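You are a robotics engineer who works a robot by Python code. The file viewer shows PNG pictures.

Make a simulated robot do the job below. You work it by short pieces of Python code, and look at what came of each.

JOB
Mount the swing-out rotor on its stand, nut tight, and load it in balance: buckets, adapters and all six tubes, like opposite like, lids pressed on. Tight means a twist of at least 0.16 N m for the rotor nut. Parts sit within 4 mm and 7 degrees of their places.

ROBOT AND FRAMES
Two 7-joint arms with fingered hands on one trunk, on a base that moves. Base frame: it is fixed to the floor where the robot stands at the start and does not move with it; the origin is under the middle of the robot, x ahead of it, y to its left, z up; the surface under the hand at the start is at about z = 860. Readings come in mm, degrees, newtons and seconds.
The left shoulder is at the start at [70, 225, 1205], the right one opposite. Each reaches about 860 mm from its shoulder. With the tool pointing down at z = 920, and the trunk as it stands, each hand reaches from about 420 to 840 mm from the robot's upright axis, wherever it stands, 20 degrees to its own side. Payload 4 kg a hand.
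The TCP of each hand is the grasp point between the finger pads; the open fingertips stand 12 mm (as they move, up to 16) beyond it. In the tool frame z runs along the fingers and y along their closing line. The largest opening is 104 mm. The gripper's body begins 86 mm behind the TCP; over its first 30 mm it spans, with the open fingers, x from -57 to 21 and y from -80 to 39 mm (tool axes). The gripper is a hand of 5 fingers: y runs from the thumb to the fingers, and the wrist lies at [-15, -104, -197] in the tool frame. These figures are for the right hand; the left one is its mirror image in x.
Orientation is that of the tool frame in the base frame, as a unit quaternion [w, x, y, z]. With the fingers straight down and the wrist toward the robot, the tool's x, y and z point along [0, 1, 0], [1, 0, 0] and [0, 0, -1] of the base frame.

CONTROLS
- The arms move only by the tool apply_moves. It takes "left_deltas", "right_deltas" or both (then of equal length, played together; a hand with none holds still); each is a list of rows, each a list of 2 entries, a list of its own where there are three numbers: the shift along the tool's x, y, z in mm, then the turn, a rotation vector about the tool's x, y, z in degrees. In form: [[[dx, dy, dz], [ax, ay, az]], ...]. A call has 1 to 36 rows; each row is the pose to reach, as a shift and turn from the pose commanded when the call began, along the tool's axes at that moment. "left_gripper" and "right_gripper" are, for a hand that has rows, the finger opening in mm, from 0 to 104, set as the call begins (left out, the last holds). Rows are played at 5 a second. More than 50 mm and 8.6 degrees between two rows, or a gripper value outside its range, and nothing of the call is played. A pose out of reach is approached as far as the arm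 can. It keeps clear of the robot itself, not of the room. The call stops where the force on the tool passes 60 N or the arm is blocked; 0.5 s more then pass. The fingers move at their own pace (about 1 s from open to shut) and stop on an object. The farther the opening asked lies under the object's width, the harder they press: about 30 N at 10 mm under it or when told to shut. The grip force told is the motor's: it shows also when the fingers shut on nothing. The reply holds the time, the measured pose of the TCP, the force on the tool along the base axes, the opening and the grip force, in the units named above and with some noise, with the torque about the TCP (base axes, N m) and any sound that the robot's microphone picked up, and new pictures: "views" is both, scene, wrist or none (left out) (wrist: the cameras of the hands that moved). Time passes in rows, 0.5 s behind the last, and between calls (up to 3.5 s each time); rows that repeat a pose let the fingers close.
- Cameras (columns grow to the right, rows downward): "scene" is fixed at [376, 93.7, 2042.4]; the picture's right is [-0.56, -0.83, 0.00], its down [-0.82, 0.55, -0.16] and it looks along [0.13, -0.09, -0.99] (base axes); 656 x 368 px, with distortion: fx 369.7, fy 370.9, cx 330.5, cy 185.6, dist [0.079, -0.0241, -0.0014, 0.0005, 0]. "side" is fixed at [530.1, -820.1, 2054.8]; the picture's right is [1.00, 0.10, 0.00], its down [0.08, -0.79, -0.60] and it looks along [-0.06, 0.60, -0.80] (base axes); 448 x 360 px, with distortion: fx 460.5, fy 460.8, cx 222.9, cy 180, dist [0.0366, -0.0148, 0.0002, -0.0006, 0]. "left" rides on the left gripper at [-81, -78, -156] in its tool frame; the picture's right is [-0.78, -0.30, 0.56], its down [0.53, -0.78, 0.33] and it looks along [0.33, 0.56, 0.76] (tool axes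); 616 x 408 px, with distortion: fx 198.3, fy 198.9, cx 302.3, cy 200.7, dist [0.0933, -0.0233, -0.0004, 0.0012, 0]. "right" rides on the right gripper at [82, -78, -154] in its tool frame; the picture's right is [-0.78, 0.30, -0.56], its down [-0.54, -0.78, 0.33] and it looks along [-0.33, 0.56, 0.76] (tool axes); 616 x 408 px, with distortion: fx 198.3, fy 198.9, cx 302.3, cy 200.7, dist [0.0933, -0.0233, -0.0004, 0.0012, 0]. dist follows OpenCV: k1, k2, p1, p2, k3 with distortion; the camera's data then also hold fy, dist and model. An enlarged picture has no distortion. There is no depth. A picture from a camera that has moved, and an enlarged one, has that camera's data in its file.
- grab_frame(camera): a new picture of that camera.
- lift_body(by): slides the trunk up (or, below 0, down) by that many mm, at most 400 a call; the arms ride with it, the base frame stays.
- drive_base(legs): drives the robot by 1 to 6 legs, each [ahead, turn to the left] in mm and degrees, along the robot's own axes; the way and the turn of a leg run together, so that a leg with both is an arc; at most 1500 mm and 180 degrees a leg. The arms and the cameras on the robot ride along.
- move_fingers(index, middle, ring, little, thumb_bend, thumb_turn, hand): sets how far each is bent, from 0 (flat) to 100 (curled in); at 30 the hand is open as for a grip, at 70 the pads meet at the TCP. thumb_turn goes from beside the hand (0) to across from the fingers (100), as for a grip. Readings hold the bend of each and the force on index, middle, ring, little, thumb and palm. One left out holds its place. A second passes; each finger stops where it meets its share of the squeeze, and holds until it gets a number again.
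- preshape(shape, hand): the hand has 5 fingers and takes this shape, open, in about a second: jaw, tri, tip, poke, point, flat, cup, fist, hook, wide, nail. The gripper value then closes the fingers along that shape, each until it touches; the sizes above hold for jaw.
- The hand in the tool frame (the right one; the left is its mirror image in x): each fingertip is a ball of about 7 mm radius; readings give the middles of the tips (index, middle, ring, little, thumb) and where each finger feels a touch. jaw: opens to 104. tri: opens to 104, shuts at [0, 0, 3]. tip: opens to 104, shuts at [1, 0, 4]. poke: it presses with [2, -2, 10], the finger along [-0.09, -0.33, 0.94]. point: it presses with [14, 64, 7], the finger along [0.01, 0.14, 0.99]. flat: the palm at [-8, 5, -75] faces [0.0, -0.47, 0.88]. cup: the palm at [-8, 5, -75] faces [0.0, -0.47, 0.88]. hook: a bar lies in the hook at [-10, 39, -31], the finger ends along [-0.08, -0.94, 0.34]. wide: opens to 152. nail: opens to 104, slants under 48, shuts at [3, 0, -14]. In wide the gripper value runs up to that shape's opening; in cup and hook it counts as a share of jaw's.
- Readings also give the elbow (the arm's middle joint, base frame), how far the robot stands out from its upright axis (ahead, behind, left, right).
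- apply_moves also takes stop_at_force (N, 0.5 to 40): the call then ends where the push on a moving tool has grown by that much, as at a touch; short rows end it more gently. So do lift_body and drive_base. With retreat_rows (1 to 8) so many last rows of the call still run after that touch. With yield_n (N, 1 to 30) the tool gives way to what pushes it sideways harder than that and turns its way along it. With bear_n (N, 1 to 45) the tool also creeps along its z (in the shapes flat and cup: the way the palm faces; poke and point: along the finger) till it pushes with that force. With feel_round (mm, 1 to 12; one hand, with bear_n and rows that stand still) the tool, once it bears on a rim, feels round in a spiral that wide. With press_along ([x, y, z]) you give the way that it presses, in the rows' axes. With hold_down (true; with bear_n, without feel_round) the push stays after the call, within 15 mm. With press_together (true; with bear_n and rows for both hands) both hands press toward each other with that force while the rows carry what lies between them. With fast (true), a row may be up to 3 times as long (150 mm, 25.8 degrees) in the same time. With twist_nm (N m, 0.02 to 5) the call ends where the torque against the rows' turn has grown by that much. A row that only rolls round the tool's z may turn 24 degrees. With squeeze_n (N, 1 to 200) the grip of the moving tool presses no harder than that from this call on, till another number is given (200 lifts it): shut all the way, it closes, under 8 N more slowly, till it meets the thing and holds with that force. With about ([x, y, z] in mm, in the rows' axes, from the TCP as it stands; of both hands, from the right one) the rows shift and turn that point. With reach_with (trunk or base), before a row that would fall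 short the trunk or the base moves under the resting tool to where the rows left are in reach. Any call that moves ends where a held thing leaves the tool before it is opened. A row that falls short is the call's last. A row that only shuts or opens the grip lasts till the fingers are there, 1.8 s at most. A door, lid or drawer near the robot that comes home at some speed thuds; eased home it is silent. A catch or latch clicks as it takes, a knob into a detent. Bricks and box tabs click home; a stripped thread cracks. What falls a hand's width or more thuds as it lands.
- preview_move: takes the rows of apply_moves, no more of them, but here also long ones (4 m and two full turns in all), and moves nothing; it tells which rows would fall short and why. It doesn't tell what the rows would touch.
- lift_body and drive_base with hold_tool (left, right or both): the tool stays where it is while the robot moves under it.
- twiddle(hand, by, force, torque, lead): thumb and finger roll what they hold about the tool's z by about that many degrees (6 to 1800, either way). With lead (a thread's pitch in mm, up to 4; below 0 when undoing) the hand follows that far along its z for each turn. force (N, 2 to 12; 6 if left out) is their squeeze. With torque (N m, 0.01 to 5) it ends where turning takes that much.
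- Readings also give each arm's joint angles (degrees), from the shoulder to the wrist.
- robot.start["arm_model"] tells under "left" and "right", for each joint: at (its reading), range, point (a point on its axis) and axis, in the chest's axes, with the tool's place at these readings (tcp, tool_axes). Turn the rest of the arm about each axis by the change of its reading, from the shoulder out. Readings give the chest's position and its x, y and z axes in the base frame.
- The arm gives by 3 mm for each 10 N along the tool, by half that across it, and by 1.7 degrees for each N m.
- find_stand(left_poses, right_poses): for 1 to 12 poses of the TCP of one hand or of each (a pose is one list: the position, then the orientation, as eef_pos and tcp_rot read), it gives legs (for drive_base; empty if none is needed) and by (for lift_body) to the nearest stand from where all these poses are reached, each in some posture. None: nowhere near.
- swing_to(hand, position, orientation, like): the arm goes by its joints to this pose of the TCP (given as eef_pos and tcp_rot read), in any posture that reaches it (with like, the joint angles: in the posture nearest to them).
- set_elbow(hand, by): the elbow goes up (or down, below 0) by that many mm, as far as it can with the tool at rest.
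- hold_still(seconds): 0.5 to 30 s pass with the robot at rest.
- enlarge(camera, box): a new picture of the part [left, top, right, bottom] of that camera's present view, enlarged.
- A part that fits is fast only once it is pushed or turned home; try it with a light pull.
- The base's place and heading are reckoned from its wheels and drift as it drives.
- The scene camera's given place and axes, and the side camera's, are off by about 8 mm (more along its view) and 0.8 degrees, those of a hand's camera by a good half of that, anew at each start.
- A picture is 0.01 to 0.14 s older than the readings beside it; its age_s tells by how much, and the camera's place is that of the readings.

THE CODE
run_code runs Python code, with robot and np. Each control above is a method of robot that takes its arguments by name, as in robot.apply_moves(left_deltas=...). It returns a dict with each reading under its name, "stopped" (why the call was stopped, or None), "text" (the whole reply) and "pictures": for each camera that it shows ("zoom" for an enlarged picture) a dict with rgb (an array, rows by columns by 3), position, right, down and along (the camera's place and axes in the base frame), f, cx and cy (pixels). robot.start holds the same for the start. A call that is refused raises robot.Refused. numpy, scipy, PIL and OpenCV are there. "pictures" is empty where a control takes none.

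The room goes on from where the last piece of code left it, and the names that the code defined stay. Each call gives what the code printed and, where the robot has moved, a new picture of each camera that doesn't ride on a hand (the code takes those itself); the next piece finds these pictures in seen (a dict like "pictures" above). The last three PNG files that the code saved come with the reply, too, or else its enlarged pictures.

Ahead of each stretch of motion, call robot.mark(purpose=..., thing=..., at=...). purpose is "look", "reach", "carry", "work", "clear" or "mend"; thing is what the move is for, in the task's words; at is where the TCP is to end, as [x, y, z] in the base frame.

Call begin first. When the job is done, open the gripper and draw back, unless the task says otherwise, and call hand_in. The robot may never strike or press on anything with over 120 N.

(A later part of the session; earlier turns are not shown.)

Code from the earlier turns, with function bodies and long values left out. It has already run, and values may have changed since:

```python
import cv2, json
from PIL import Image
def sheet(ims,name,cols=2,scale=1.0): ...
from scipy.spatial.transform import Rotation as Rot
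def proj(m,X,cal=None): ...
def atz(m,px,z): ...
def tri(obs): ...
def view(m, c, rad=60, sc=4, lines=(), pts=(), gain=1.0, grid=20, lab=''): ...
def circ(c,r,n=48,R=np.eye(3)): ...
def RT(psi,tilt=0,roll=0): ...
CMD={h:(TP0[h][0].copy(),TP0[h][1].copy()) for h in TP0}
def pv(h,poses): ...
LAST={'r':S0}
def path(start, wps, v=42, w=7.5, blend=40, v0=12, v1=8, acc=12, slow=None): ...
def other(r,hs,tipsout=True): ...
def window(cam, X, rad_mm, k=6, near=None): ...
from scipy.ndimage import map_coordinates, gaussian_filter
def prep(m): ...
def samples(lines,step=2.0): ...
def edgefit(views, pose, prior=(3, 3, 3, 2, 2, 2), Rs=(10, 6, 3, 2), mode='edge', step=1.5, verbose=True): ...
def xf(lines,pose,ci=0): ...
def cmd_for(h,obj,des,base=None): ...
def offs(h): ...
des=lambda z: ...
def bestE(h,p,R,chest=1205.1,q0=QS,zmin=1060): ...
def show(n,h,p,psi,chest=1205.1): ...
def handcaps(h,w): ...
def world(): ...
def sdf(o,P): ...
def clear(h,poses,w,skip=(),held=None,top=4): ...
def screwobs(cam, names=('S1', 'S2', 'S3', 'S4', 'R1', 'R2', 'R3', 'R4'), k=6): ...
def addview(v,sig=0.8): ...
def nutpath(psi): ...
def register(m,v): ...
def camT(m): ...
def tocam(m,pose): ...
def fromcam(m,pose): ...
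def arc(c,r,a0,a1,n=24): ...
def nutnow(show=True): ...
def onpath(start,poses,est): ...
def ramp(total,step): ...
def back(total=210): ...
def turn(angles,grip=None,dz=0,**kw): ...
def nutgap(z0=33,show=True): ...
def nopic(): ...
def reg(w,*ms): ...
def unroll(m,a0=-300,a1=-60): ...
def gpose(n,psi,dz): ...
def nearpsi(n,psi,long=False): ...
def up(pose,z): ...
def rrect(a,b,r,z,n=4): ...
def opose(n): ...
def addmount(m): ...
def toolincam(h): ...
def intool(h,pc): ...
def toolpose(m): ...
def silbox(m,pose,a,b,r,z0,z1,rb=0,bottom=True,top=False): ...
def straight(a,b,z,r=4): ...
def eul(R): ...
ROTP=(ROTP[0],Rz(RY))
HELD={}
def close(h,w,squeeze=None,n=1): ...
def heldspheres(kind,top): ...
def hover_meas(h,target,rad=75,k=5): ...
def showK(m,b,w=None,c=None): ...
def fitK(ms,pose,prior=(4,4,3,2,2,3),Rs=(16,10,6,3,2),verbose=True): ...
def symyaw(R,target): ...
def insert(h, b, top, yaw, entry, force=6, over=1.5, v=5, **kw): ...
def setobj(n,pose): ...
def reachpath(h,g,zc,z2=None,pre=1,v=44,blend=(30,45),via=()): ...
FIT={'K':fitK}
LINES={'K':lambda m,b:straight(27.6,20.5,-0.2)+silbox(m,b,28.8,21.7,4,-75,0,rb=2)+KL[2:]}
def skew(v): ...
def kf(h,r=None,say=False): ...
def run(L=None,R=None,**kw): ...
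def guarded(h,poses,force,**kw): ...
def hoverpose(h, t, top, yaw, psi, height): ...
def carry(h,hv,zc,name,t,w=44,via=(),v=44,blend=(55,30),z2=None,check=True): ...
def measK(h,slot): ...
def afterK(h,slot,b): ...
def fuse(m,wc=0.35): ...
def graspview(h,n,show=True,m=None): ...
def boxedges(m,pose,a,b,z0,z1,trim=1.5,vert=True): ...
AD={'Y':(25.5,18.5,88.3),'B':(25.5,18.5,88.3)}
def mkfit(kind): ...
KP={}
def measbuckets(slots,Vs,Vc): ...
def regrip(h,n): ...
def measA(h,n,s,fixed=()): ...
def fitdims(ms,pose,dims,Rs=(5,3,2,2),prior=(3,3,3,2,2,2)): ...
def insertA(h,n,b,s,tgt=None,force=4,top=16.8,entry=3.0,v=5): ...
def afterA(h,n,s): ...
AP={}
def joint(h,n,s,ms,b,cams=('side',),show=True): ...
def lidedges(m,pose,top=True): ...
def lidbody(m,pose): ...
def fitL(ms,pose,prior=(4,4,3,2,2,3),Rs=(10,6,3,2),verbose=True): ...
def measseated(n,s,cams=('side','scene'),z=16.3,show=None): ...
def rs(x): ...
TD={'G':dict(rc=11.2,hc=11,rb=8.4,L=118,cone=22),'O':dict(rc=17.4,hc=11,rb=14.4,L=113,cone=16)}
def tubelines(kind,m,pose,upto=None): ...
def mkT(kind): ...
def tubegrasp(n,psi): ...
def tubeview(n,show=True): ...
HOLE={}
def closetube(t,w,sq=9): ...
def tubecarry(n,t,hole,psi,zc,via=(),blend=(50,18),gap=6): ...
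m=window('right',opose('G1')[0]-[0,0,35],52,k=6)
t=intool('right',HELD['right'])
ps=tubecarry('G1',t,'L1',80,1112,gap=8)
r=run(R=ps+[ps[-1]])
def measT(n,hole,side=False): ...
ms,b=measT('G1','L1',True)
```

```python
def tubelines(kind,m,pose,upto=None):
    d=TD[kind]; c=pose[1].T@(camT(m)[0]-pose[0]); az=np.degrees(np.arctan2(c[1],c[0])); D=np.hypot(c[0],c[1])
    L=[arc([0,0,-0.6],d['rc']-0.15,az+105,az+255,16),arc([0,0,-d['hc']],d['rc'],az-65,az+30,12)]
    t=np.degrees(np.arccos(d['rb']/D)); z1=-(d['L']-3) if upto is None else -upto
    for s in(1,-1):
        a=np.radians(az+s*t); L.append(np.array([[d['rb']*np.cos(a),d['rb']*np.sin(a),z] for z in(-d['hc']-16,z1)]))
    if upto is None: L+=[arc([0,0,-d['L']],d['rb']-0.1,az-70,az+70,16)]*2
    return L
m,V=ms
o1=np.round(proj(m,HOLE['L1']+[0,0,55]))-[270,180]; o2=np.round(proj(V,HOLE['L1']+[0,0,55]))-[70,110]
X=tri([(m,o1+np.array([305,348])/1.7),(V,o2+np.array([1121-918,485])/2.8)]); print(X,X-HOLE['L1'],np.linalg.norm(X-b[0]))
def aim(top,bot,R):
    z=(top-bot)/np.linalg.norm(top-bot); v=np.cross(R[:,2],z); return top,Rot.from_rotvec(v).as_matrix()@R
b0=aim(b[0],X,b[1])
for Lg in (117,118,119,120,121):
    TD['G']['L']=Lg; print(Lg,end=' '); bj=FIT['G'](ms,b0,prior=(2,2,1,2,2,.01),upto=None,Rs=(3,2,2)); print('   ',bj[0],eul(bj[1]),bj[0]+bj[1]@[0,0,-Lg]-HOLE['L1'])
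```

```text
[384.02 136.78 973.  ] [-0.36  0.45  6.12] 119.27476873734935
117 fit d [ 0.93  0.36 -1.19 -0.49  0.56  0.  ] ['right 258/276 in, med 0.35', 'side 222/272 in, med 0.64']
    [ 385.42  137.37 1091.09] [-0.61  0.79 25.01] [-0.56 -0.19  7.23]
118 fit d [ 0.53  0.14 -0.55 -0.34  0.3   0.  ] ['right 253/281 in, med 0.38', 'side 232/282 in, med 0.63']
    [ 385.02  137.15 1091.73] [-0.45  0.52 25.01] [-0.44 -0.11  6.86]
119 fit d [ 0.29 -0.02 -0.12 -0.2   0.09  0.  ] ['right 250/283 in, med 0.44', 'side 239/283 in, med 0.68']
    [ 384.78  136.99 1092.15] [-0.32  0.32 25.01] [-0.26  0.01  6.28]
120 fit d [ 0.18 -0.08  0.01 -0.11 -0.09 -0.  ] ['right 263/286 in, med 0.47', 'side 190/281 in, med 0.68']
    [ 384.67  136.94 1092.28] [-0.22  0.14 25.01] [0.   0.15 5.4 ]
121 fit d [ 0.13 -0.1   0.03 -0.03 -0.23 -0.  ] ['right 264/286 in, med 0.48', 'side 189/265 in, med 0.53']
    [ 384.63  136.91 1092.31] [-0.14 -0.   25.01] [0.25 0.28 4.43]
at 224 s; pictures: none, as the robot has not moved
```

```python
TD['G']['L']=119.3
bj=FIT['G'](ms,b0,prior=(2,2,1,2,2,.01),upto=None,Rs=(3,2,2)); HELD['right']=tocam(m,bj)
def insertT(n,b,hole,top,force=3,entry=2.5):
    L=TD[n[0]]['L']; c=HOLE[hole]; Rd=Rot.from_rotvec(np.cross(b[1][:,2],[0,0,1])).as_matrix()@b[1]
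    w=[cmd_for('right',b,(c+[0,0,z],Rd)) for z in(L+entry,top)]; z0=w[0][0][2]
    ps=path(CMD['right'],w,v=5,v0=2,v1=2.5,acc=2,blend=0.7,slow=lambda p,s0,s1:2.2 if p[2]>z0-entry-3 else 9); print('rows',len(ps),'first shift',w[0][0]-CMD['right'][0])
    r=guarded('right',ps,force)
    m=window('right',c+[0,0,20],48,k=5); fuse(m); g0=fromcam(m,HELD['right']); print('top by grip',g0[0],'above adapter',g0[0][2]-c[2])
    sheet([view(m,c+[0,0,18],(230,200),1.1,gain=1.4,grid=0)],'a.png',cols=1); return r
r=insertT('G1',bj,'L1',31)
```

```text
fit d [ 0.24 -0.05 -0.06 -0.17  0.04 -0.  ] ['right 250/283 in, med 0.45', 'side 228/283 in, med 0.72']
rows 22 first shift [-0.35 -0.63 -3.53]
t 228.6 stopped: stopped in row 22 (right hand): the force on the tool changed by as much as was asked; the commanded pose now lies on the row's line, as far along as the tool got chest [-0.2, 0.4, 1214.1] ['right_touch: [[6.2, 7.0, 4.6], [-5.2, 8.4, 3.6], -, -, [0.7, -13.4, 3.1]]', "right joints allow a turn about the tool's z of: [0.0, 0.0]", "stopped in row 22 (right hand): the force on the tool changed by as much as was asked; the commanded pose now lies on the row's line, as far along as the tool got"]
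  right [ 383.2  136.3 1001.2] dp [-0.89 -1.21  5.48] psi 79.9 dR [ 0.04 -0.   -0.09] F [-0.1, 0.0, 2.0] M [-0.03, -0.01, 0.01] w 13.8 g 7.9 ff [3.3, 6.3, 0.0, 0.0, 8.2, 0.0] q [113.6, 7.0, -115.7, 109.8, 88.3, -26.6, 27.1] elb [378.1, -247.2, 1336.3]
  resync [ 384.09  137.51 1001.2 ] short by [ 0.    0.   -5.48]
top by grip [ 383.98  135.09 1003.61] above adapter 36.7276530801505
at 229 s; pictures: scene, side, a.png
```

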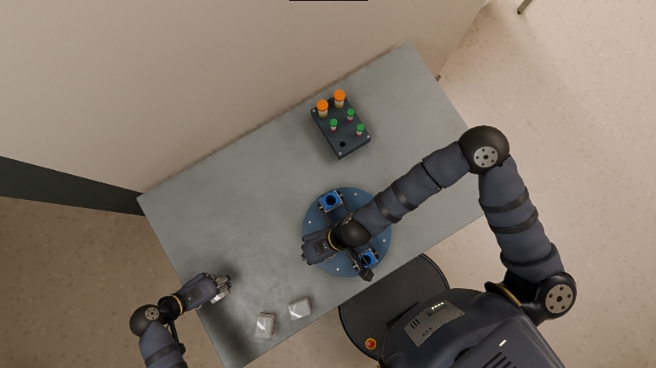

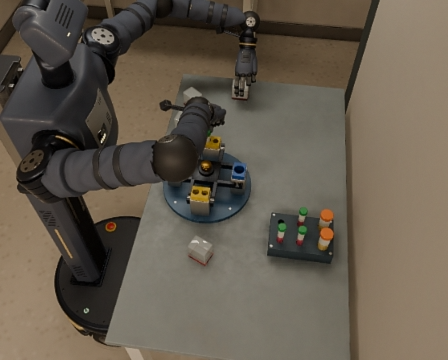

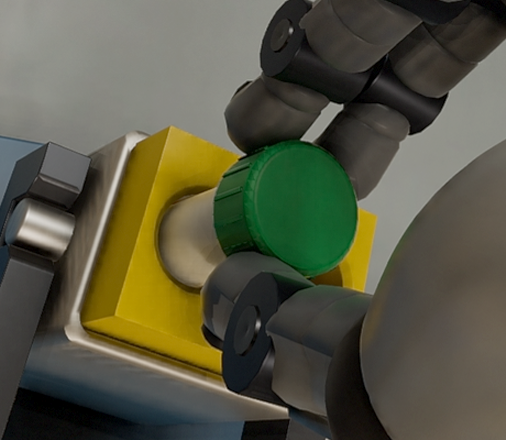

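```python
def tubegrasp(n,psi):
    p,R=gpose(n,psi,2.8); return p+R[:,1]*1.8,R
def closetube(t,w,sq=9):
    p,R=CMD['right']; d=np.array([t[0][0]+0.2,t[0][1]+1.8,0]); d=d if np.linalg.norm(d)>0.8 else 0*d
    r=run(R=[(p+R@d,R)]*3,right_gripper=w,squeeze_n=sq,quiet=True); h='right'
    print('closed',d,r[h+'_gripper_width'],r[h+'_gripper_force'],r[h+'_finger forces'],r.get(h+'_touch'),r[h+'_wrist_force'])
    tt=(np.array([-0.2,-1.8,t[0][2]]),t[1]); pc,Rc=toolincam('right'); HELD['right']=(pc+Rc@tt[0],Rc@tt[1]); return tt
def fetch(n,psi,w,zc,thing,z2=1020):
    g=tubegrasp(n,psi)
    p=[CMD['right']]+path(CMD['right'],[up(CMD['right'],zc),up(g,z2),g],v=44,w=8,v0=9,v1=4,acc=11,blend=[22,28])
    cl=clear('right',p[3:],w,skip=[n]); pr=pv('right',p); print(len(p),cl,pr[:60])
    assert cl[0][1][0]>5 and pr.startswith('every')
    robot.mark(purpose='reach',thing=thing,at=g[0].round().tolist())
    run(R=p,right_gripper=w); return tubeview(n,False)
setobj('G1',(HOLE['L1']+[0,0,36.7],np.eye(3)))
m,b,t=fetch('G2',73,42,1042,'green-capped tube')
t=closetube(t,5)
ps=tubecarry('G2',t,'L0',73,1128,gap=6,blend=(55,22))
```

```text
15 [('G3', (22.8, 4)), ('G4', (23.1, 6)), ('G1', (26.4, 2)), ('B2', (52.3, 2))] every row is in reach; right fingertips at the last pose, as
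t 233.0 stopped: None chest [-0.1, -0.1, 1218.2] ["right joints allow a turn about the tool's z of: [40.0, -60.0]"]
  right [ 623.5 -162.4  976. ] dp [-1.28 -0.2  -2.01] psi 73.1 dR [-0.1   0.13  0.09] F [0.4, -0.2, 0.8] M [0.0, -0.01, -0.01] w 41.1 g 0.0 ff [0.0, 0.0, 0.1, 0.0, 0.0, 0.1] q [92.1, 38.5, -102.0, 71.7, 123.6, -54.5, -51.9] elb [341.1, -412.2, 1224.9]
fit d [-0.39 -0.04 -0.14  0.16 -0.01 -0.  ] ['right 144/155 in, med 0.15']
G2 fit [ 623.86 -163.97  980.67] [ 0.16 -0.01 -0.  ] top centre in tool [ 0.31 -1.41 -3.76]
closed [0. 0. 0.] 13.9 9.3 [3.8, 4.9, 0.0, 0.1, 8.5, 0.0] [[6.2, 9.3, 4.3], [-6.2, 8.9, 4.5], None, None, [-0.1, -10.6, 2.9]] [-0.7, 0.0, -0.7]
16 [('Y2', (5.3, 99)), ('G1', (6.0, 99)), ('K2', (22.3, 99)), ('rack', (28.4, 99))] every row is in reach; right fingertips at the last pose, as now bent (base frame): [[406.0, 152.0, 1085.0], [423.0, 147.0, 1085.0], [432.0, 123.0, 1152.0], [44
at 235 s; pictures: scene, side, a.png
```

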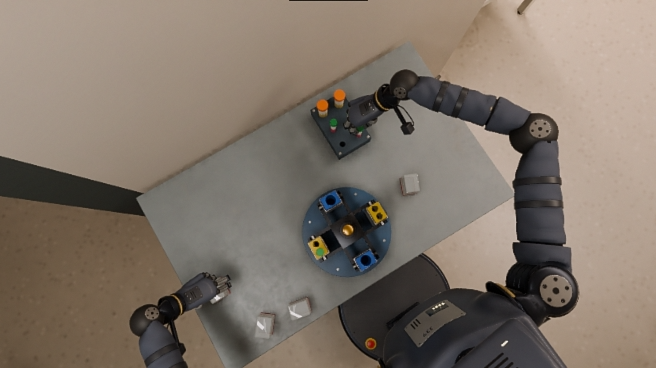

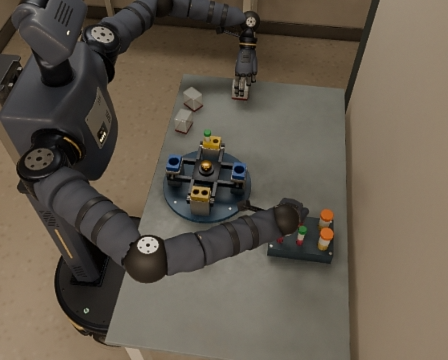

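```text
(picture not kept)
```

```python
def refresh(s,n):
    Vs=[window(c,KP[s][0]+[0,0,15],50) for c in('side','scene')]; a,b_,H=AD[n[0]]
    AP[s]=edgefit([(V,straight(a,b_,0,r=1.5)) for V in Vs],AP[s],prior=(1,1,.2,.4,.4,1),Rs=(3,2),step=1); setobj(n,AP[s])
    if s in 'LR':
        for i,sg in enumerate((1,-1)): HOLE[s+str(i)]=AP[s][0]+AP[s][1]@[sg*12.75,0,0]
    else: HOLE[s]=AP[s][0].copy()
    return Vs
def measT(n,hole,side=True):
    kind=n[0]; d=TD[kind]; h='right'
    m=window(h,HOLE[hole]+[0,0,62],68,k=6); addmount(m); w=window(h,ROTP[0]+[0,0,19],105,k=3.5); adj=reg(w,m); print('cam adj',np.degrees(adj[:3]),adj[3:])
    g0=fromcam(m,HELD[h]); b=FIT[kind]([m],g0,prior=(2,2,.3,1,1,.01),upto=None,Rs=(7,4,3,2)); tip=b[0]+b[1]@[0,0,-d['L']]
    print('top',b[0],eul(b[1])[:2],'tip off',tip-HOLE[hole],'g0 tip off',g0[0]+g0[1]@[0,0,-d['L']]-HOLE[hole])
    ln=lambda V:xf(tubelines(kind,V,b),b)+[(circ(HOLE[hole],d['rb']+1.9),1)]
    ims=[view(m,HOLE[hole]+[0,0,55],(270,170),1.5,gain=1.4,lines=ln(m),grid=0)]; ms=[m]
    if side:
        V=window('side',HOLE[hole]+[0,0,55],62); ms.append(V); ims.append(view(V,HOLE[hole]+[0,0,50],(60,106),2.4,gain=1.5,lines=ln(V),grid=0))
    Image.fromarray(np.hstack([cv2.copyMakeBorder(i,0,max(j.shape[0] for j in ims)-i.shape[0],0,0,0) for i in ims])).save('a.png'); return ms,b
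refresh('L','Y2')
ps=tubecarry('G2',t,'L0',73,1128,gap=6,blend=(55,22))
robot.mark(purpose='carry',thing='green-capped tube',at=(HOLE['L0']+[0,0,33]).round().tolist())
r=run(R=ps+[ps[-1]])
ms,b=measT('G2','L0')
```

```text
fit d [-0.15 -0.22 -0.02  0.11 -0.05  0.14] ['side 146/149 in, med 0.11', 'scene 135/163 in, med 0.12']
16 [('Y2', (5.3, 99)), ('G1', (5.9, 99)), ('K2', (22.3, 99)), ('rack', (28.4, 99))] every row is in reach; right fingertips at the last pose, as now bent (base frame): [[405.0, 151.0, 1085.0], [423.0, 147.0, 1085.0], [432.0, 122.0, 1152.0], [44
t 238.3 stopped: None chest [-0.2, 0.1, 1219.3] ['right_touch: [[5.4, 9.3, 3.8], [-6.5, 9.8, 4.3], -, -, [-1.1, -10.0, 3.1]]', "right joints allow a turn about the tool's z of: [60.0, -130.0]"]
  right [ 409.2  136.5 1087. ] dp [-0.83 -0.05 -1.36] psi 73.0 dR [-0.11  0.02 -0.02] F [-0.5, -0.2, -1.2] M [-0.02, 0.0, 0.0] w 14.0 g 8.5 ff [3.6, 5.8, 0.0, 0.1, 9.0, 0.0] q [121.0, 9.4, -110.1, 105.7, 104.0, -34.5, 21.5] elb [356.5, -261.6, 1379.0]
cam adj [-0.05  0.01 -0.08] [0.14 1.39 0.97]
fit d [ 0.56  1.38  0.   -0.45  0.58  0.  ] ['right 235/275 in, med 0.36']
top [ 409.98  136.63 1092.12] [-0.41  0.6 ] tip off [-0.96  1.    6.01] g0 tip off [-0.32  0.57  6.  ]
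at 238 s; pictures: scene, side, a.png
```

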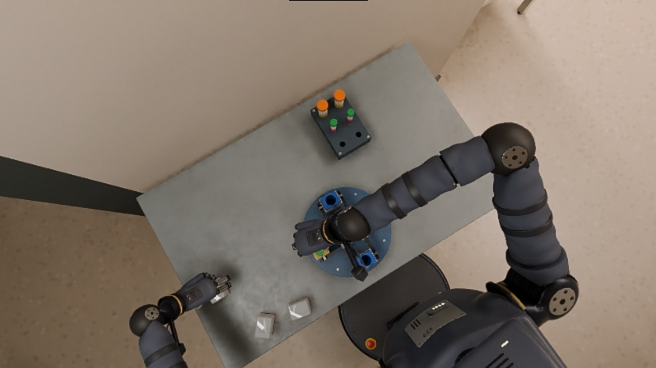

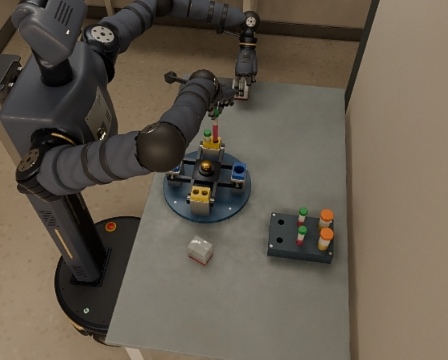

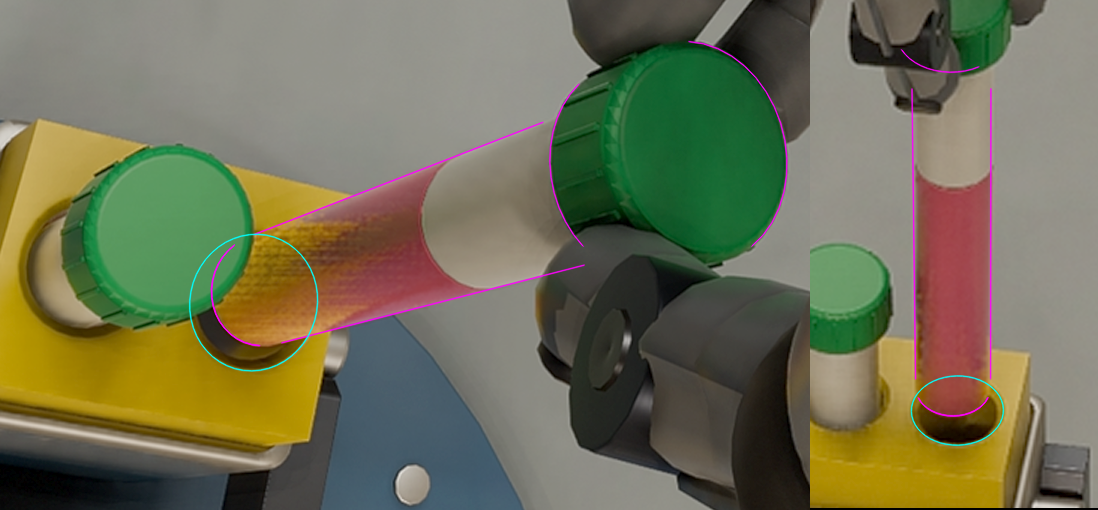

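```python
def jointT(n,hole,ms,b):
    bj=FIT[n[0]](ms,b,prior=(1,1,.3,.7,.7,.01),upto=None,Rs=(3,2,2)); HELD['right']=tocam(ms[0],bj)
    print('joint',bj[0],eul(bj[1])[:2],bj[0]+bj[1]@[0,0,-TD[n[0]]['L']]-HOLE[hole]); return bj
bj=jointT('G2','L0',ms,b); r=insertT('G2',bj,'L0',35.2)
```

```text
fit d [ 0.28  0.09 -0.35 -0.02  0.09 -0.  ] ['right 236/276 in, med 0.40', 'side 241/290 in, med 0.69']
joint [ 410.25  136.72 1091.77] [-0.43  0.69] [-0.88  1.06  5.66]
rows 22 first shift [-0.51 -1.92 -3.16]
t 243.1 stopped: None chest [-0.2, 0.0, 1218.9] ['right_touch: [[6.5, 9.4, 3.9], [-6.6, 10.4, 4.3], -, -, [0.0, -10.0, 3.3]]', "right joints allow a turn about the tool's z of: [110.0, 0.0]"]
  right [ 407.7  135.5 1000.8] dp [-1.66  0.86  2.84] psi 73.2 dR [-0.04  0.06  0.2 ] F [1.1, -0.6, 2.5] M [0.02, 0.01, 0.02] w 14.4 g 8.7 ff [4.4, 5.4, 0.1, 0.0, 9.2, 0.1] q [111.0, 7.7, -115.0, 107.7, 81.1, -30.1, 35.7] elb [379.2, -255.0, 1331.2]
top by grip [ 409.36  134.48 1002.18] above adapter 35.36553217609867
at 243 s; pictures: scene, side, a.png
```

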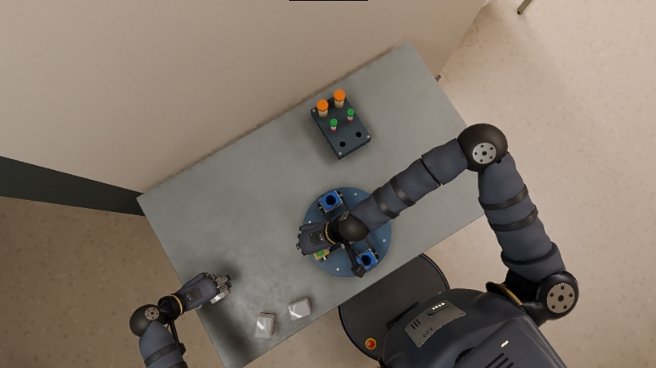

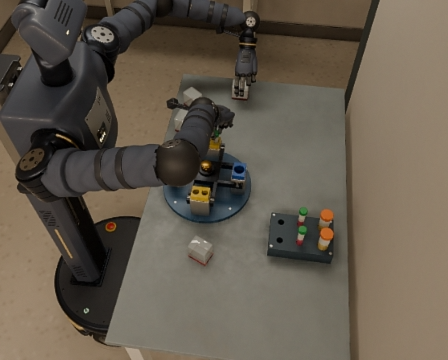

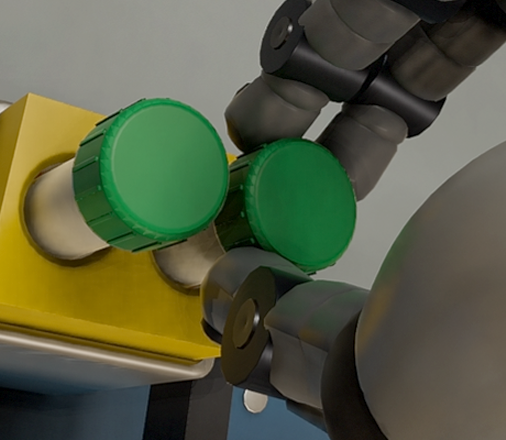

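```python
setobj('G2',(HOLE['L0']+[0,0,36.7],np.eye(3)))
m,b,t=fetch('G3',58,42,1042,'green-capped tube')
t=closetube(t,5); refresh('R','Y1')
ps=tubecarry('G3',t,'R1',65,1112,gap=6,blend=(50,15))
assert LAST['r']['right_gripper_force']>5
robot.mark(purpose='carry',thing='green-capped tube',at=(HOLE['R1']+[0,0,33]).round().tolist())
r=run(R=ps+[ps[-1]])
ms,b=measT('G3','R1')
```

```text
15 [('G4', (16.8, 11)), ('O1', (21.8, 5)), ('G2', (28.6, 2)), ('G1', (45.0, 2))] every row is in reach; right fingertips at the last pose, as
t 247.6 stopped: None chest [0.4, 0.2, 1214.7] ["right joints allow a turn about the tool's z of: [150.0, -30.0]"]
  right [ 680.5 -106.   979. ] dp [-1.89 -1.02  1.03] psi 58.0 dR [-0.28 -0.16 -0.05] F [0.8, 0.8, 0.0] M [-0.02, 0.02, 0.0] w 41.4 g 0.0 ff [0.0, 0.0, 0.0, 0.1, 0.0, 0.0] q [92.9, 26.8, -103.4, 61.8, 117.0, -47.5, -32.7] elb [372.1, -357.3, 1226.1]
fit d [-0.7  -0.12 -0.1   0.22  0.04  0.  ] ['right 146/154 in, med 0.06']
G3 fit [ 680.73 -106.63  980.67] [0.22 0.04 0.  ] top centre in tool [ 0.12 -2.14 -1.83]
closed [ 0. -0.  0.] 15.5 9.5 [3.6, 5.6, 0.0, 0.1, 8.7, 0.0] [[5.3, 8.7, 2.5], [-6.3, 9.8, 3.5], None, None, [-0.5, -11.0, 2.4]] [0.9, 0.1, -0.2]
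fit d [-0.03 -0.02  0.03  0.06 -0.03 -0.15] ['side 155/155 in, med 0.13', 'scene 149/164 in, med 0.53']
14 [('Y1', (5.3, 99)), ('K4', (22.8, 99)), ('rack', (27.4, 99)), ('K4pin', (33.5, 99))] every row is in reach; right fingertips at the last pose, as now bent (base frame): [[373.0, -47.0, 1088.0], [390.0, -54.0, 1088.0], [396.0, -80.0, 1154.0], [40
t 252.4 stopped: None chest [0.2, -0.3, 1215.6] ['right_touch: [[5.3, 9.3, 4.1], [-7.7, 10.5, 4.5], -, -, [-1.0, -10.6, 2.6]]', "right joints allow a turn about the tool's z of: [190.0, -200.0]"]
  right [ 375.1  -62.1 1090.2] dp [-0.31  0.4  -0.61] psi 64.9 dR [ 0.11 -0.02 -0.07] F [0.5, 0.5, 0.2] M [-0.02, -0.01, -0.03] w 14.7 g 9.4 ff [3.0, 6.0, 0.1, 0.0, 8.4, 0.0] q [122.3, 48.8, -109.2, 133.5, 96.7, -44.9, 20.7] elb [269.2, -461.4, 1332.6]
cam adj [ 0.14  0.19 -0.1 ] [0.65 2.25 1.61]
fit d [ 0.93 -1.53  0.05  0.72  1.33 -0.  ] ['right 95/137 in, med 0.72']
top [ 375.99  -63.55 1093.42] [0.84 1.25] tip off [-1.45  2.41  6.83] g0 tip off [0.4  2.45 6.74]
at 252 s; pictures: scene, side, a.png
```

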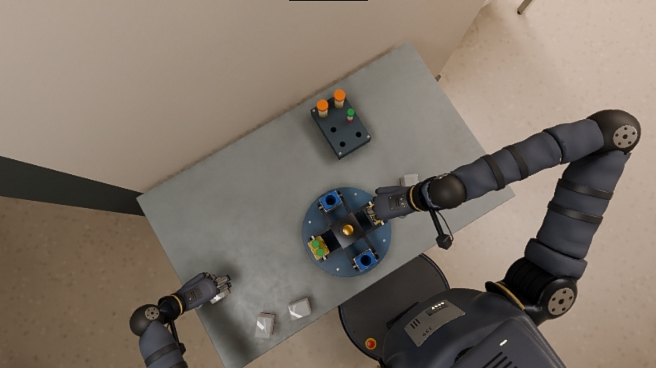

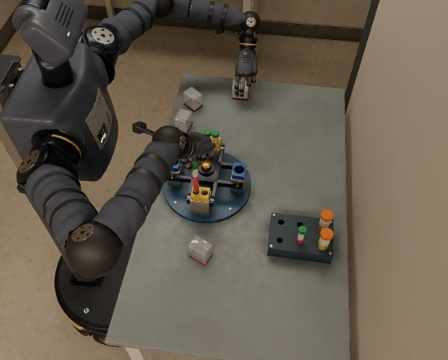

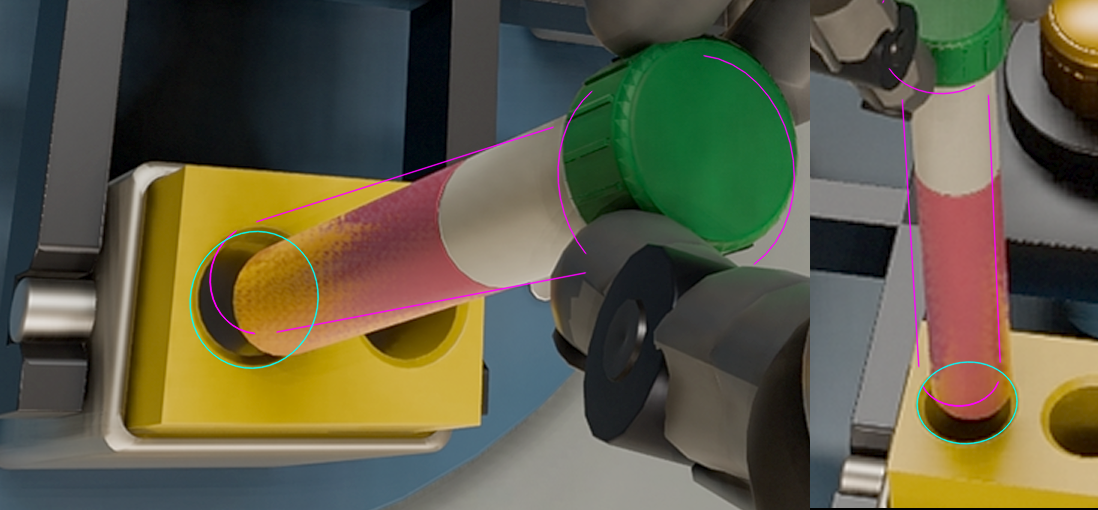

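```python
def manualT(n,hole,ms,b,cap,bot,sidebot=None):
    m=ms[0]; o1=np.round(proj(m,HOLE[hole]+[0,0,55]))-[270,170]; L=TD[n[0]]['L']
    top=atz(m,o1+np.array(cap)/1.5,b[0][2])
    if sidebot is not None:
        V=ms[1]; o2=np.round(proj(V,HOLE[hole]+[0,0,50]))-[60,106]; X=tri([(m,o1+np.array(bot)/1.5),(V,o2+np.array([sidebot[0]-810,sidebot[1]])/2.4)])
    else: X=atz(m,o1+np.array(bot)/1.5,b[0][2]-L)
    print(top,X,np.linalg.norm(top-X)); return aim(top,X,b[1])
def showT(n,hole,ms,b):
    d=TD[n[0]]; ln=lambda V:xf(tubelines(n[0],V,b),b)+[(circ(HOLE[hole],d['rb']+1.9),1)]
    ims=[view(ms[0],HOLE[hole]+[0,0,55],(270,170),1.5,gain=1.4,lines=ln(ms[0]),grid=0)]+[view(V,HOLE[hole]+[0,0,50],(60,106),2.4,gain=1.5,lines=ln(V),grid=0) for V in ms[1:]]
    Image.fromarray(np.hstack([cv2.copyMakeBorder(i,0,max(j.shape[0] for j in ims)-i.shape[0],0,0,0) for i in ims])).save('a.png')
b0=manualT('G3','R1',ms,b,(714,141),(287,301),(970,391)); bj=jointT('G3','R1',ms,b0); showT('G3','R1',ms,bj)
```

```text
[ 376.71  -61.32 1093.42] [376.65 -65.77 974.48] 119.02728696924349
fit d [-0.23  0.27 -0.1   0.13 -0.06  0.  ] ['right 244/267 in, med 0.26', 'side 265/286 in, med 0.25']
joint [ 376.48  -61.05 1093.32] [-2.01 -0.03] [ 1.7  -1.02  6.76]
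at 252 s; pictures: a.png
```

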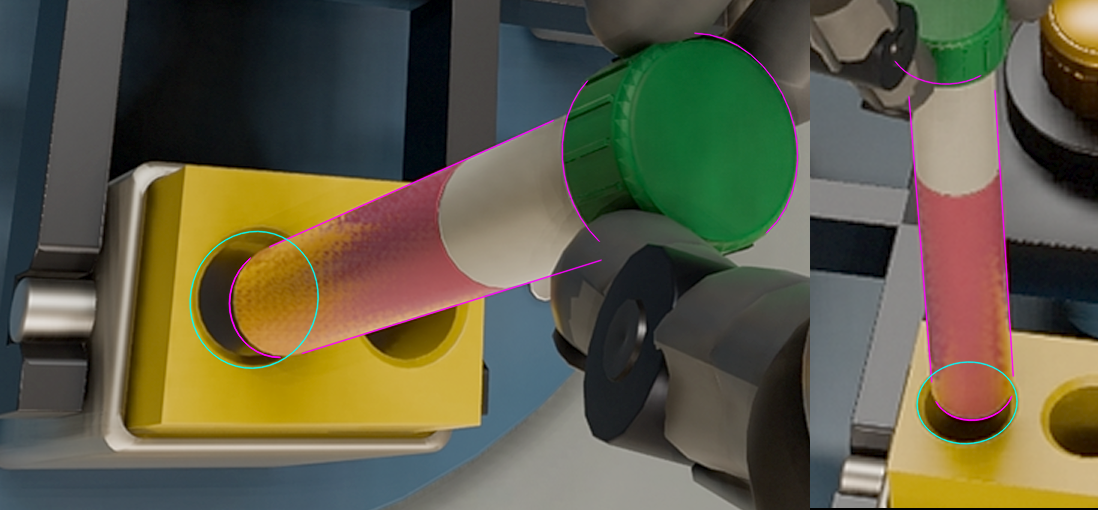

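```python
r=insertT('G3',bj,'R1',35.2,entry=3)
```

```text
rows 22 first shift [-1.64 -3.07 -3.74]
t 257.6 stopped: stopped in row 22 (right hand): the force on the tool changed by as much as was asked; the commanded pose now lies on the row's line, as far along as the tool got chest [0.2, 0.6, 1214.6] ['right_touch: [[5.5, 9.6, 3.7], [-7.2, 10.0, 3.6], -, -, [-1.9, -11.8, 2.9]]', "right joints allow a turn about the tool's z of: [40.0, -210.0]", "stopped in row 22 (right hand): the force on the tool changed by as much as was asked; the commanded pose now lies on the row's line, as far along as the tool got"]
  right [ 374.8  -64.5 1003. ] dp [1.09 1.01 3.2 ] psi 64.9 dR [ 0.01  0.12 -0.06] F [-0.2, 0.1, 1.6] M [-0.03, 0.01, 0.0] w 13.2 g 8.9 ff [3.4, 6.0, 0.0, 0.1, 8.6, 0.1] q [110.2, 49.8, -116.4, 135.6, 74.3, -37.1, 28.4] elb [283.7, -462.4, 1285.5]
  resync [ 373.71  -65.51 1003.  ] short by [ 0.   0.  -3.2]
top by grip [ 374.78  -65.93 1004.65] above adapter 37.31758209674035
at 258 s; pictures: scene, side, a.png
```

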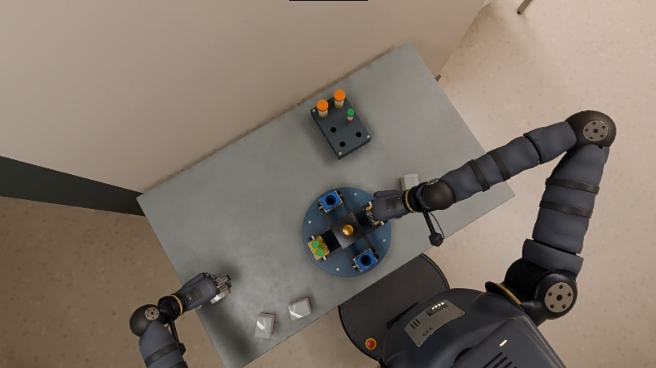

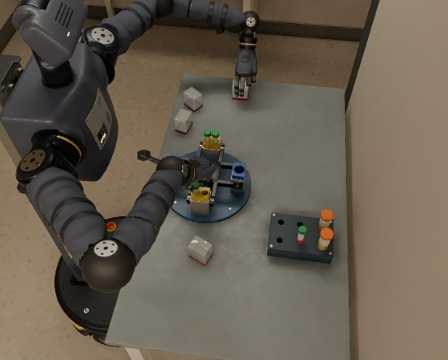

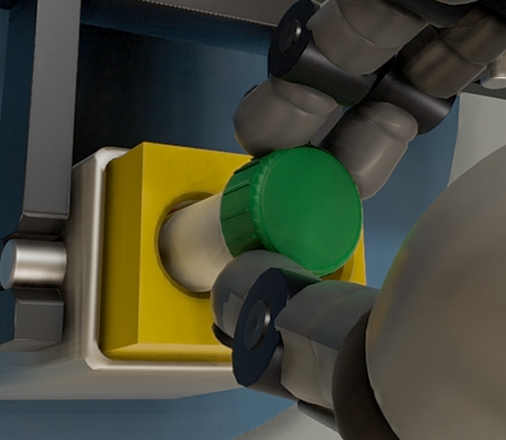

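```python
def edgescore(m,lines,pose):
    lg=prep(m); P,T=lines; Pw=P@pose[1].T+pose[0]; p=proj(m,Pw); t=proj(m,Pw+0.3*T@pose[1].T)-p; t/=np.linalg.norm(t,axis=1)[:,None]; n=np.stack([-t[:,1],t[:,0]],1)
    a=p+1.5*n; b=p-1.5*n
    d=np.stack([map_coordinates(lg[i],[a[:,1],a[:,0]],order=1,mode='nearest')-map_coordinates(lg[i],[b[:,1],b[:,0]],order=1,mode='nearest') for i in range(3)])
    return np.minimum(np.sqrt((d**2).mean(0)),0.3).mean()
def measT(n,hole,side=True):
    kind=n[0]; d=TD[kind]; h='right'
    m=window(h,HOLE[hole]+[0,0,62],68,k=6); addmount(m); w=window(h,ROTP[0]+[0,0,19],105,k=3.5); adj=reg(w,m); print('cam adj',np.degrees(adj[:3]),adj[3:])
    ms=[m]+([window('side',HOLE[hole]+[0,0,55],62)] if side else [])
    g0=fromcam(m,HELD[h]); g0=aim(g0[0],g0[0]-[0,0,100],g0[1]); Ls=[tubelines(kind,V,g0) for V in ms]
    S=samples(Ls[0][:2],1.0); G=np.arange(-4,4.01,0.25)
    top=max((g0[0]+[x,y,0] for x in G for y in G),key=lambda p:edgescore(m,S,(p,g0[1])))
    S=[samples(L[2:],1.5) for L in Ls]; G=np.arange(-7,7.01,0.35)
    b0=max((aim(top,top+[x,y,-d['L']],g0[1]) for x in G for y in G),key=lambda p:sum(edgescore(V,s,p) for V,s in zip(ms,S)))
    bj=jointT(n,hole,ms,b0); showT(n,hole,ms,bj); return ms,bj
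setobj('G3',(HOLE['R1']+[0,0,36.7],np.eye(3)))
m,b,t=fetch('G4',62,42,1042,'green-capped tube')
t=closetube(t,5); refresh('R','Y1')
ps=tubecarry('G4',t,'R0',73,1126,gap=6,blend=(50,22))
assert LAST['r']['right_gripper_force']>5
robot.mark(purpose='carry',thing='green-capped tube',at=(HOLE['R0']+[0,0,33]).round().tolist())
r=run(R=ps+[ps[-1]])
ms,bj=measT('G4','R0')
```

```text
14 [('O1', (24.0, 4)), ('O2', (24.1, 5)), ('G3', (38.0, 2)), ('Y1', (60.8, 2))] every row is in reach; right fingertips at the last pose, as
t 261.8 stopped: None chest [0.5, 0.1, 1217.8] ["right joints allow a turn about the tool's z of: [160.0, -30.0]"]
  right [ 681.4 -166.   979.7] dp [ 1.38 -1.37  1.17] psi 62.3 dR [-0.19 -0.31  0.34] F [0.4, 0.3, -0.3] M [0.03, 0.03, 0.0] w 42.5 g 0.1 ff [0.0, 0.1, 0.0, 0.1, 0.1, 0.1] q [91.1, 31.9, -101.0, 58.8, 122.2, -53.1, -46.4] elb [357.5, -381.8, 1219.3]
fit d [-0.84 -0.2  -0.07  0.11  0.16 -0.  ] ['right 148/153 in, med 0.08']
G4 fit [ 678.33 -166.42  981.26] [0.11 0.16 0.  ] top centre in tool [ 1.11 -2.2  -1.71]
closed [ 1.31 -0.4   0.  ] 19.5 8.4 [3.3, 3.4, 0.0, 0.1, 6.3, 0.0] [[5.6, 11.0, 4.3], [-5.2, 11.0, 3.8], None, None, [0.6, -9.7, 2.1]] [-1.3, 0.1, 0.3]
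fit d [-0.04  0.34 -0.18  0.13 -0.01  0.  ] ['side 141/149 in, med 0.21', 'scene 108/155 in, med 0.37']
14 [('Y1', (5.3, 99)), ('G3', (6.0, 99)), ('K4', (22.7, 99)), ('rack', (30.5, 99))] every row is in reach; right fingertips at the last pose, as now bent (base frame): [[397.0, -46.0, 1086.0], [413.0, -50.0, 1087.0], [423.0, -77.0, 1149.0], [43
t 265.9 stopped: None chest [1.1, 0.3, 1214.6] ['right_touch: [[5.2, 10.4, 4.3], [-6.9, 11.3, 3.7], -, -, [-0.1, -9.4, 3.0]]', "right joints allow a turn about the tool's z of: [200.0, -180.0]"]
  right [ 400.4  -62.7 1090.2] dp [-0.2   0.64 -0.58] psi 72.9 dR [-0.15 -0.21 -0.14] F [0.3, -0.6, 0.3] M [-0.02, -0.03, 0.03] w 15.5 g 8.8 ff [3.6, 3.9, 0.0, 0.0, 7.0, 0.1] q [118.2, 48.0, -107.0, 125.9, 106.7, -46.1, 1.5] elb [279.5, -456.8, 1320.4]
cam adj [ 0.08  0.08 -0.03] [0.84 1.34 1.4 ]
fit d [ 0.13  0.42 -0.2  -0.33  0.28  0.  ] ['right 242/257 in, med 0.31', 'side 240/262 in, med 0.30']
joint [ 401.37  -59.71 1094.27] [-2.18  0.28] [0.52 0.87 7.87]
at 266 s; pictures: scene, side, a.png
```

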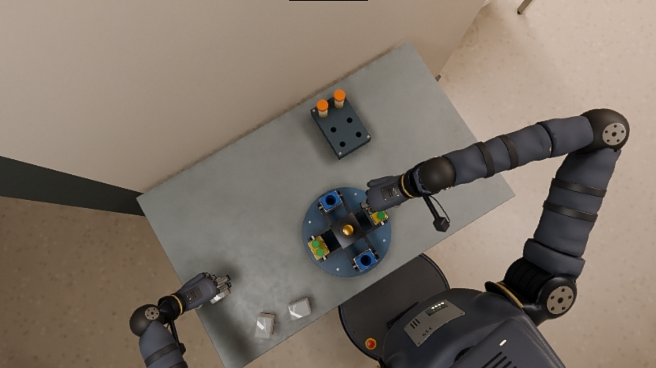

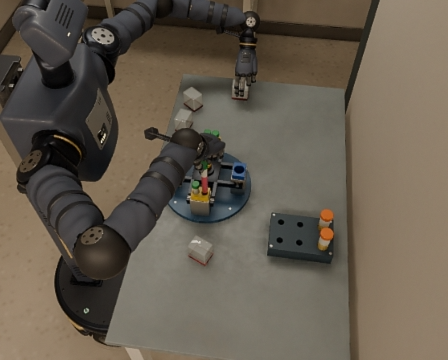

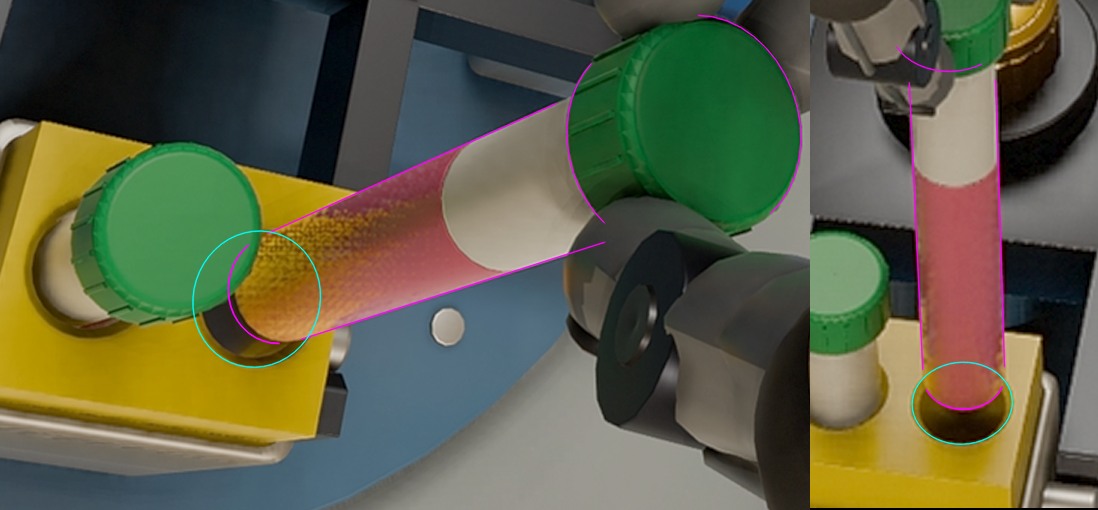

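```python
r=insertT('G4',bj,'R0',35.2,entry=3)
```

```text
rows 23 first shift [-1.08 -5.26 -4.91]
t 271.2 stopped: stopped in row 23 (right hand): the force on the tool changed by as much as was asked; the commanded pose now lies on the row's line, as far along as the tool got chest [-1.5, 1.0, 1217.8] ['right_touch: [[5.4, 10.0, 4.3], [-6.9, 10.4, 3.2], -, -, [0.3, -9.8, 3.0]]', "right joints allow a turn about the tool's z of: [140.0, -190.0]", "stopped in row 23 (right hand): the force on the tool changed by as much as was asked; the commanded pose now lies on the row's line, as far along as the tool got"]
  right [ 399.6  -68.7 1003.4] dp [ 0.12 -0.22  4.92] psi 73.0 dR [-0.11  0.1  -0.01] F [-0.2, -0.4, 0.8] M [0.03, 0.02, -0.02] w 15.9 g 9.2 ff [3.8, 4.1, 0.0, 0.0, 7.3, 0.0] q [108.0, 49.3, -114.9, 128.0, 90.0, -35.3, 4.6] elb [288.9, -464.2, 1284.1]
  resync [ 399.48  -68.48 1003.4 ] short by [ 0.    0.   -4.92]
top by grip [ 400.55  -67.03 1004.68] above adapter 37.4886372729228
at 271 s; pictures: scene, side, a.png
```

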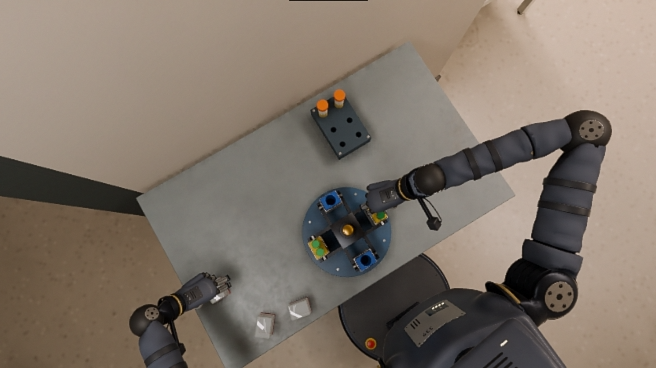

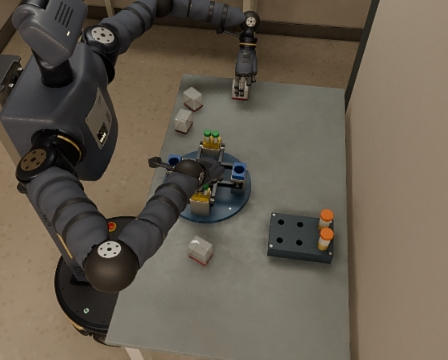

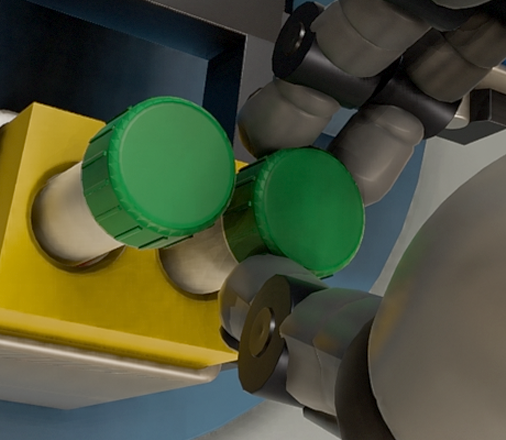

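```python
setobj('G4',(HOLE['R0']+[0,0,36.7],np.eye(3)))
TD['O'].update(L=114.3,rb=14.1)
m,b,t=fetch('O1',32,54,1042,'orange-capped tube',z2=1018)
sheet([view(m,b[0]-[0,0,25],(270,200),1.3,gain=1.4,lines=xf(LINES['O'](m,b),b),grid=0)],'a.png',cols=1)
```

```text
15 [('O2', (22.5, 11)), ('wall', (28.1, 3)), ('G4', (39.2, 12)), ('G3', (53.8, 12))] every row is in reach; right fingertips at the last pose, as
t 275.6 stopped: None chest [0.2, 0.1, 1212.6] ["right joints allow a turn about the tool's z of: [80.0, -20.0]"]
  right [ 747.9 -108.5  971. ] dp [ 0.16 -0.63 -1.92] psi 32.0 dR [-0.06 -0.1   0.  ] F [0.1, -0.4, 0.6] M [-0.01, 0.01, -0.03] w 54.1 g 0.1 ff [0.1, 0.0, 0.0, 0.0, 0.1, 0.1] q [93.1, 17.3, -109.0, 47.6, 107.8, -41.9, -5.3] elb [392.0, -302.4, 1222.1]
fit d [-0.14  0.38 -0.15  0.31  0.49 -0.  ] ['right 166/179 in, med 0.14']
O1 fit [ 746.07 -108.44  975.57] [0.31 0.49 0.  ] top centre in tool [ 0.66 -2.1  -4.38]
at 276 s; pictures: scene, side, a.png
```

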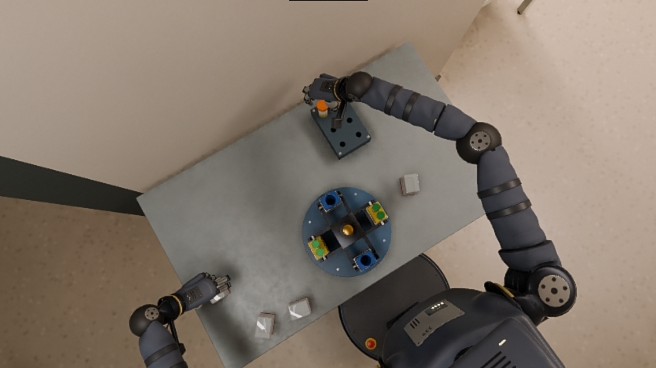

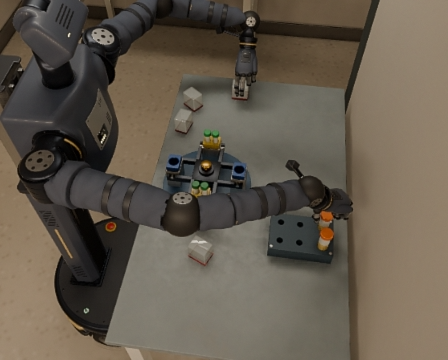

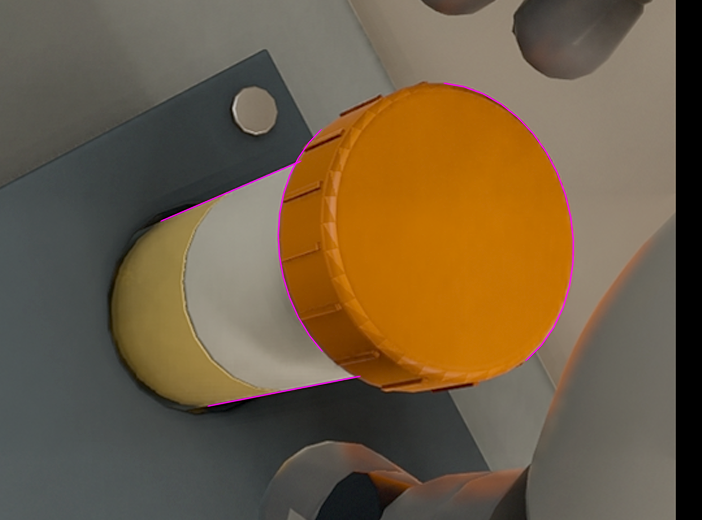

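```python
def closetube(t,w,sq=9,zt=-2.9):
    p,R=CMD['right']; d=np.array([t[0][0]+0.2,t[0][1]+1.8,t[0][2]-zt]); d=d if np.linalg.norm(d)>0.9 else 0*d
    r=run(R=[(p+R@d,R)]*3,right_gripper=w,squeeze_n=sq,quiet=True); h='right'
    print('closed',d,r[h+'_gripper_width'],r[h+'_gripper_force'],r[h+'_finger forces'],r.get(h+'_touch'),r[h+'_wrist_force'])
    tt=(np.array([-0.2,-1.8,t[0][2]-d[2]]),t[1]); pc,Rc=toolincam('right'); HELD['right']=(pc+Rc@tt[0],Rc@tt[1]); return tt
t=closetube(t,15,12); refresh('N','B1')
ps=tubecarry('O1',t,'N',85,1124,gap=7,blend=(50,22))
assert LAST['r']['right_gripper_force']>7
robot.mark(purpose='carry',thing='orange-capped tube',at=(HOLE['N']+[0,0,28]).round().tolist())
r=run(R=ps+[ps[-1]])
ms,bj=measT('O1','N',False)
```

```text
closed [ 0.86 -0.3  -1.48] 27.5 12.6 [4.6, 3.5, 0.0, 0.0, 8.0, 0.1] [[7.5, 14.9, 4.9], [-7.3, 14.1, 3.6], None, None, [1.1, -17.2, 3.3]] [0.2, 0.2, 0.1]
fit d [ 0.   -0.09  0.07  0.08  0.13  0.06] ['side 160/160 in, med 0.14', 'scene 149/151 in, med 0.42']
19 [('B1', (6.3, 99)), ('K3', (23.2, 99)), ('rack', (26.4, 99)), ('O2', (29.7, 99))] every row is in reach; right fingertips at the last pose, as now bent (base frame): [[286.0, 63.0, 1082.0], [303.0, 61.0, 1082.0], [317.0, 33.0, 1143.0], [328.0
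t 281.1 stopped: None chest [0.7, 1.2, 1212.2] ['right_touch: [[6.8, 15.1, 4.1], [-6.8, 15.6, 4.1], -, -, [0.4, -16.7, 3.5]]', "right joints allow a turn about the tool's z of: [140.0, -200.0]"]
  right [ 292.9   41.8 1086.1] dp [ 0.47 -0.41  0.34] psi 85.1 dR [-0.23 -0.1   0.07] F [0.5, 0.2, -0.1] M [0.02, -0.01, -0.02] w 25.6 g 12.4 ff [6.0, 5.2, 0.0, 0.0, 10.7, 0.1] q [121.2, 27.8, -102.6, 133.8, 98.2, -38.6, 22.8] elb [329.2, -362.5, 1360.1]
cam adj [ 0.01  0.18 -0.01] [-0.62  1.13 -0.41]
fit d [-0.31 -0.15  0.14  0.15 -0.3  -0.  ] ['right 305/327 in, med 0.43']
joint [ 292.24   41.14 1088.75] [-0.72  0.05] [-0.33 -0.7   7.1 ]
at 281 s; pictures: scene, side, a.png
```

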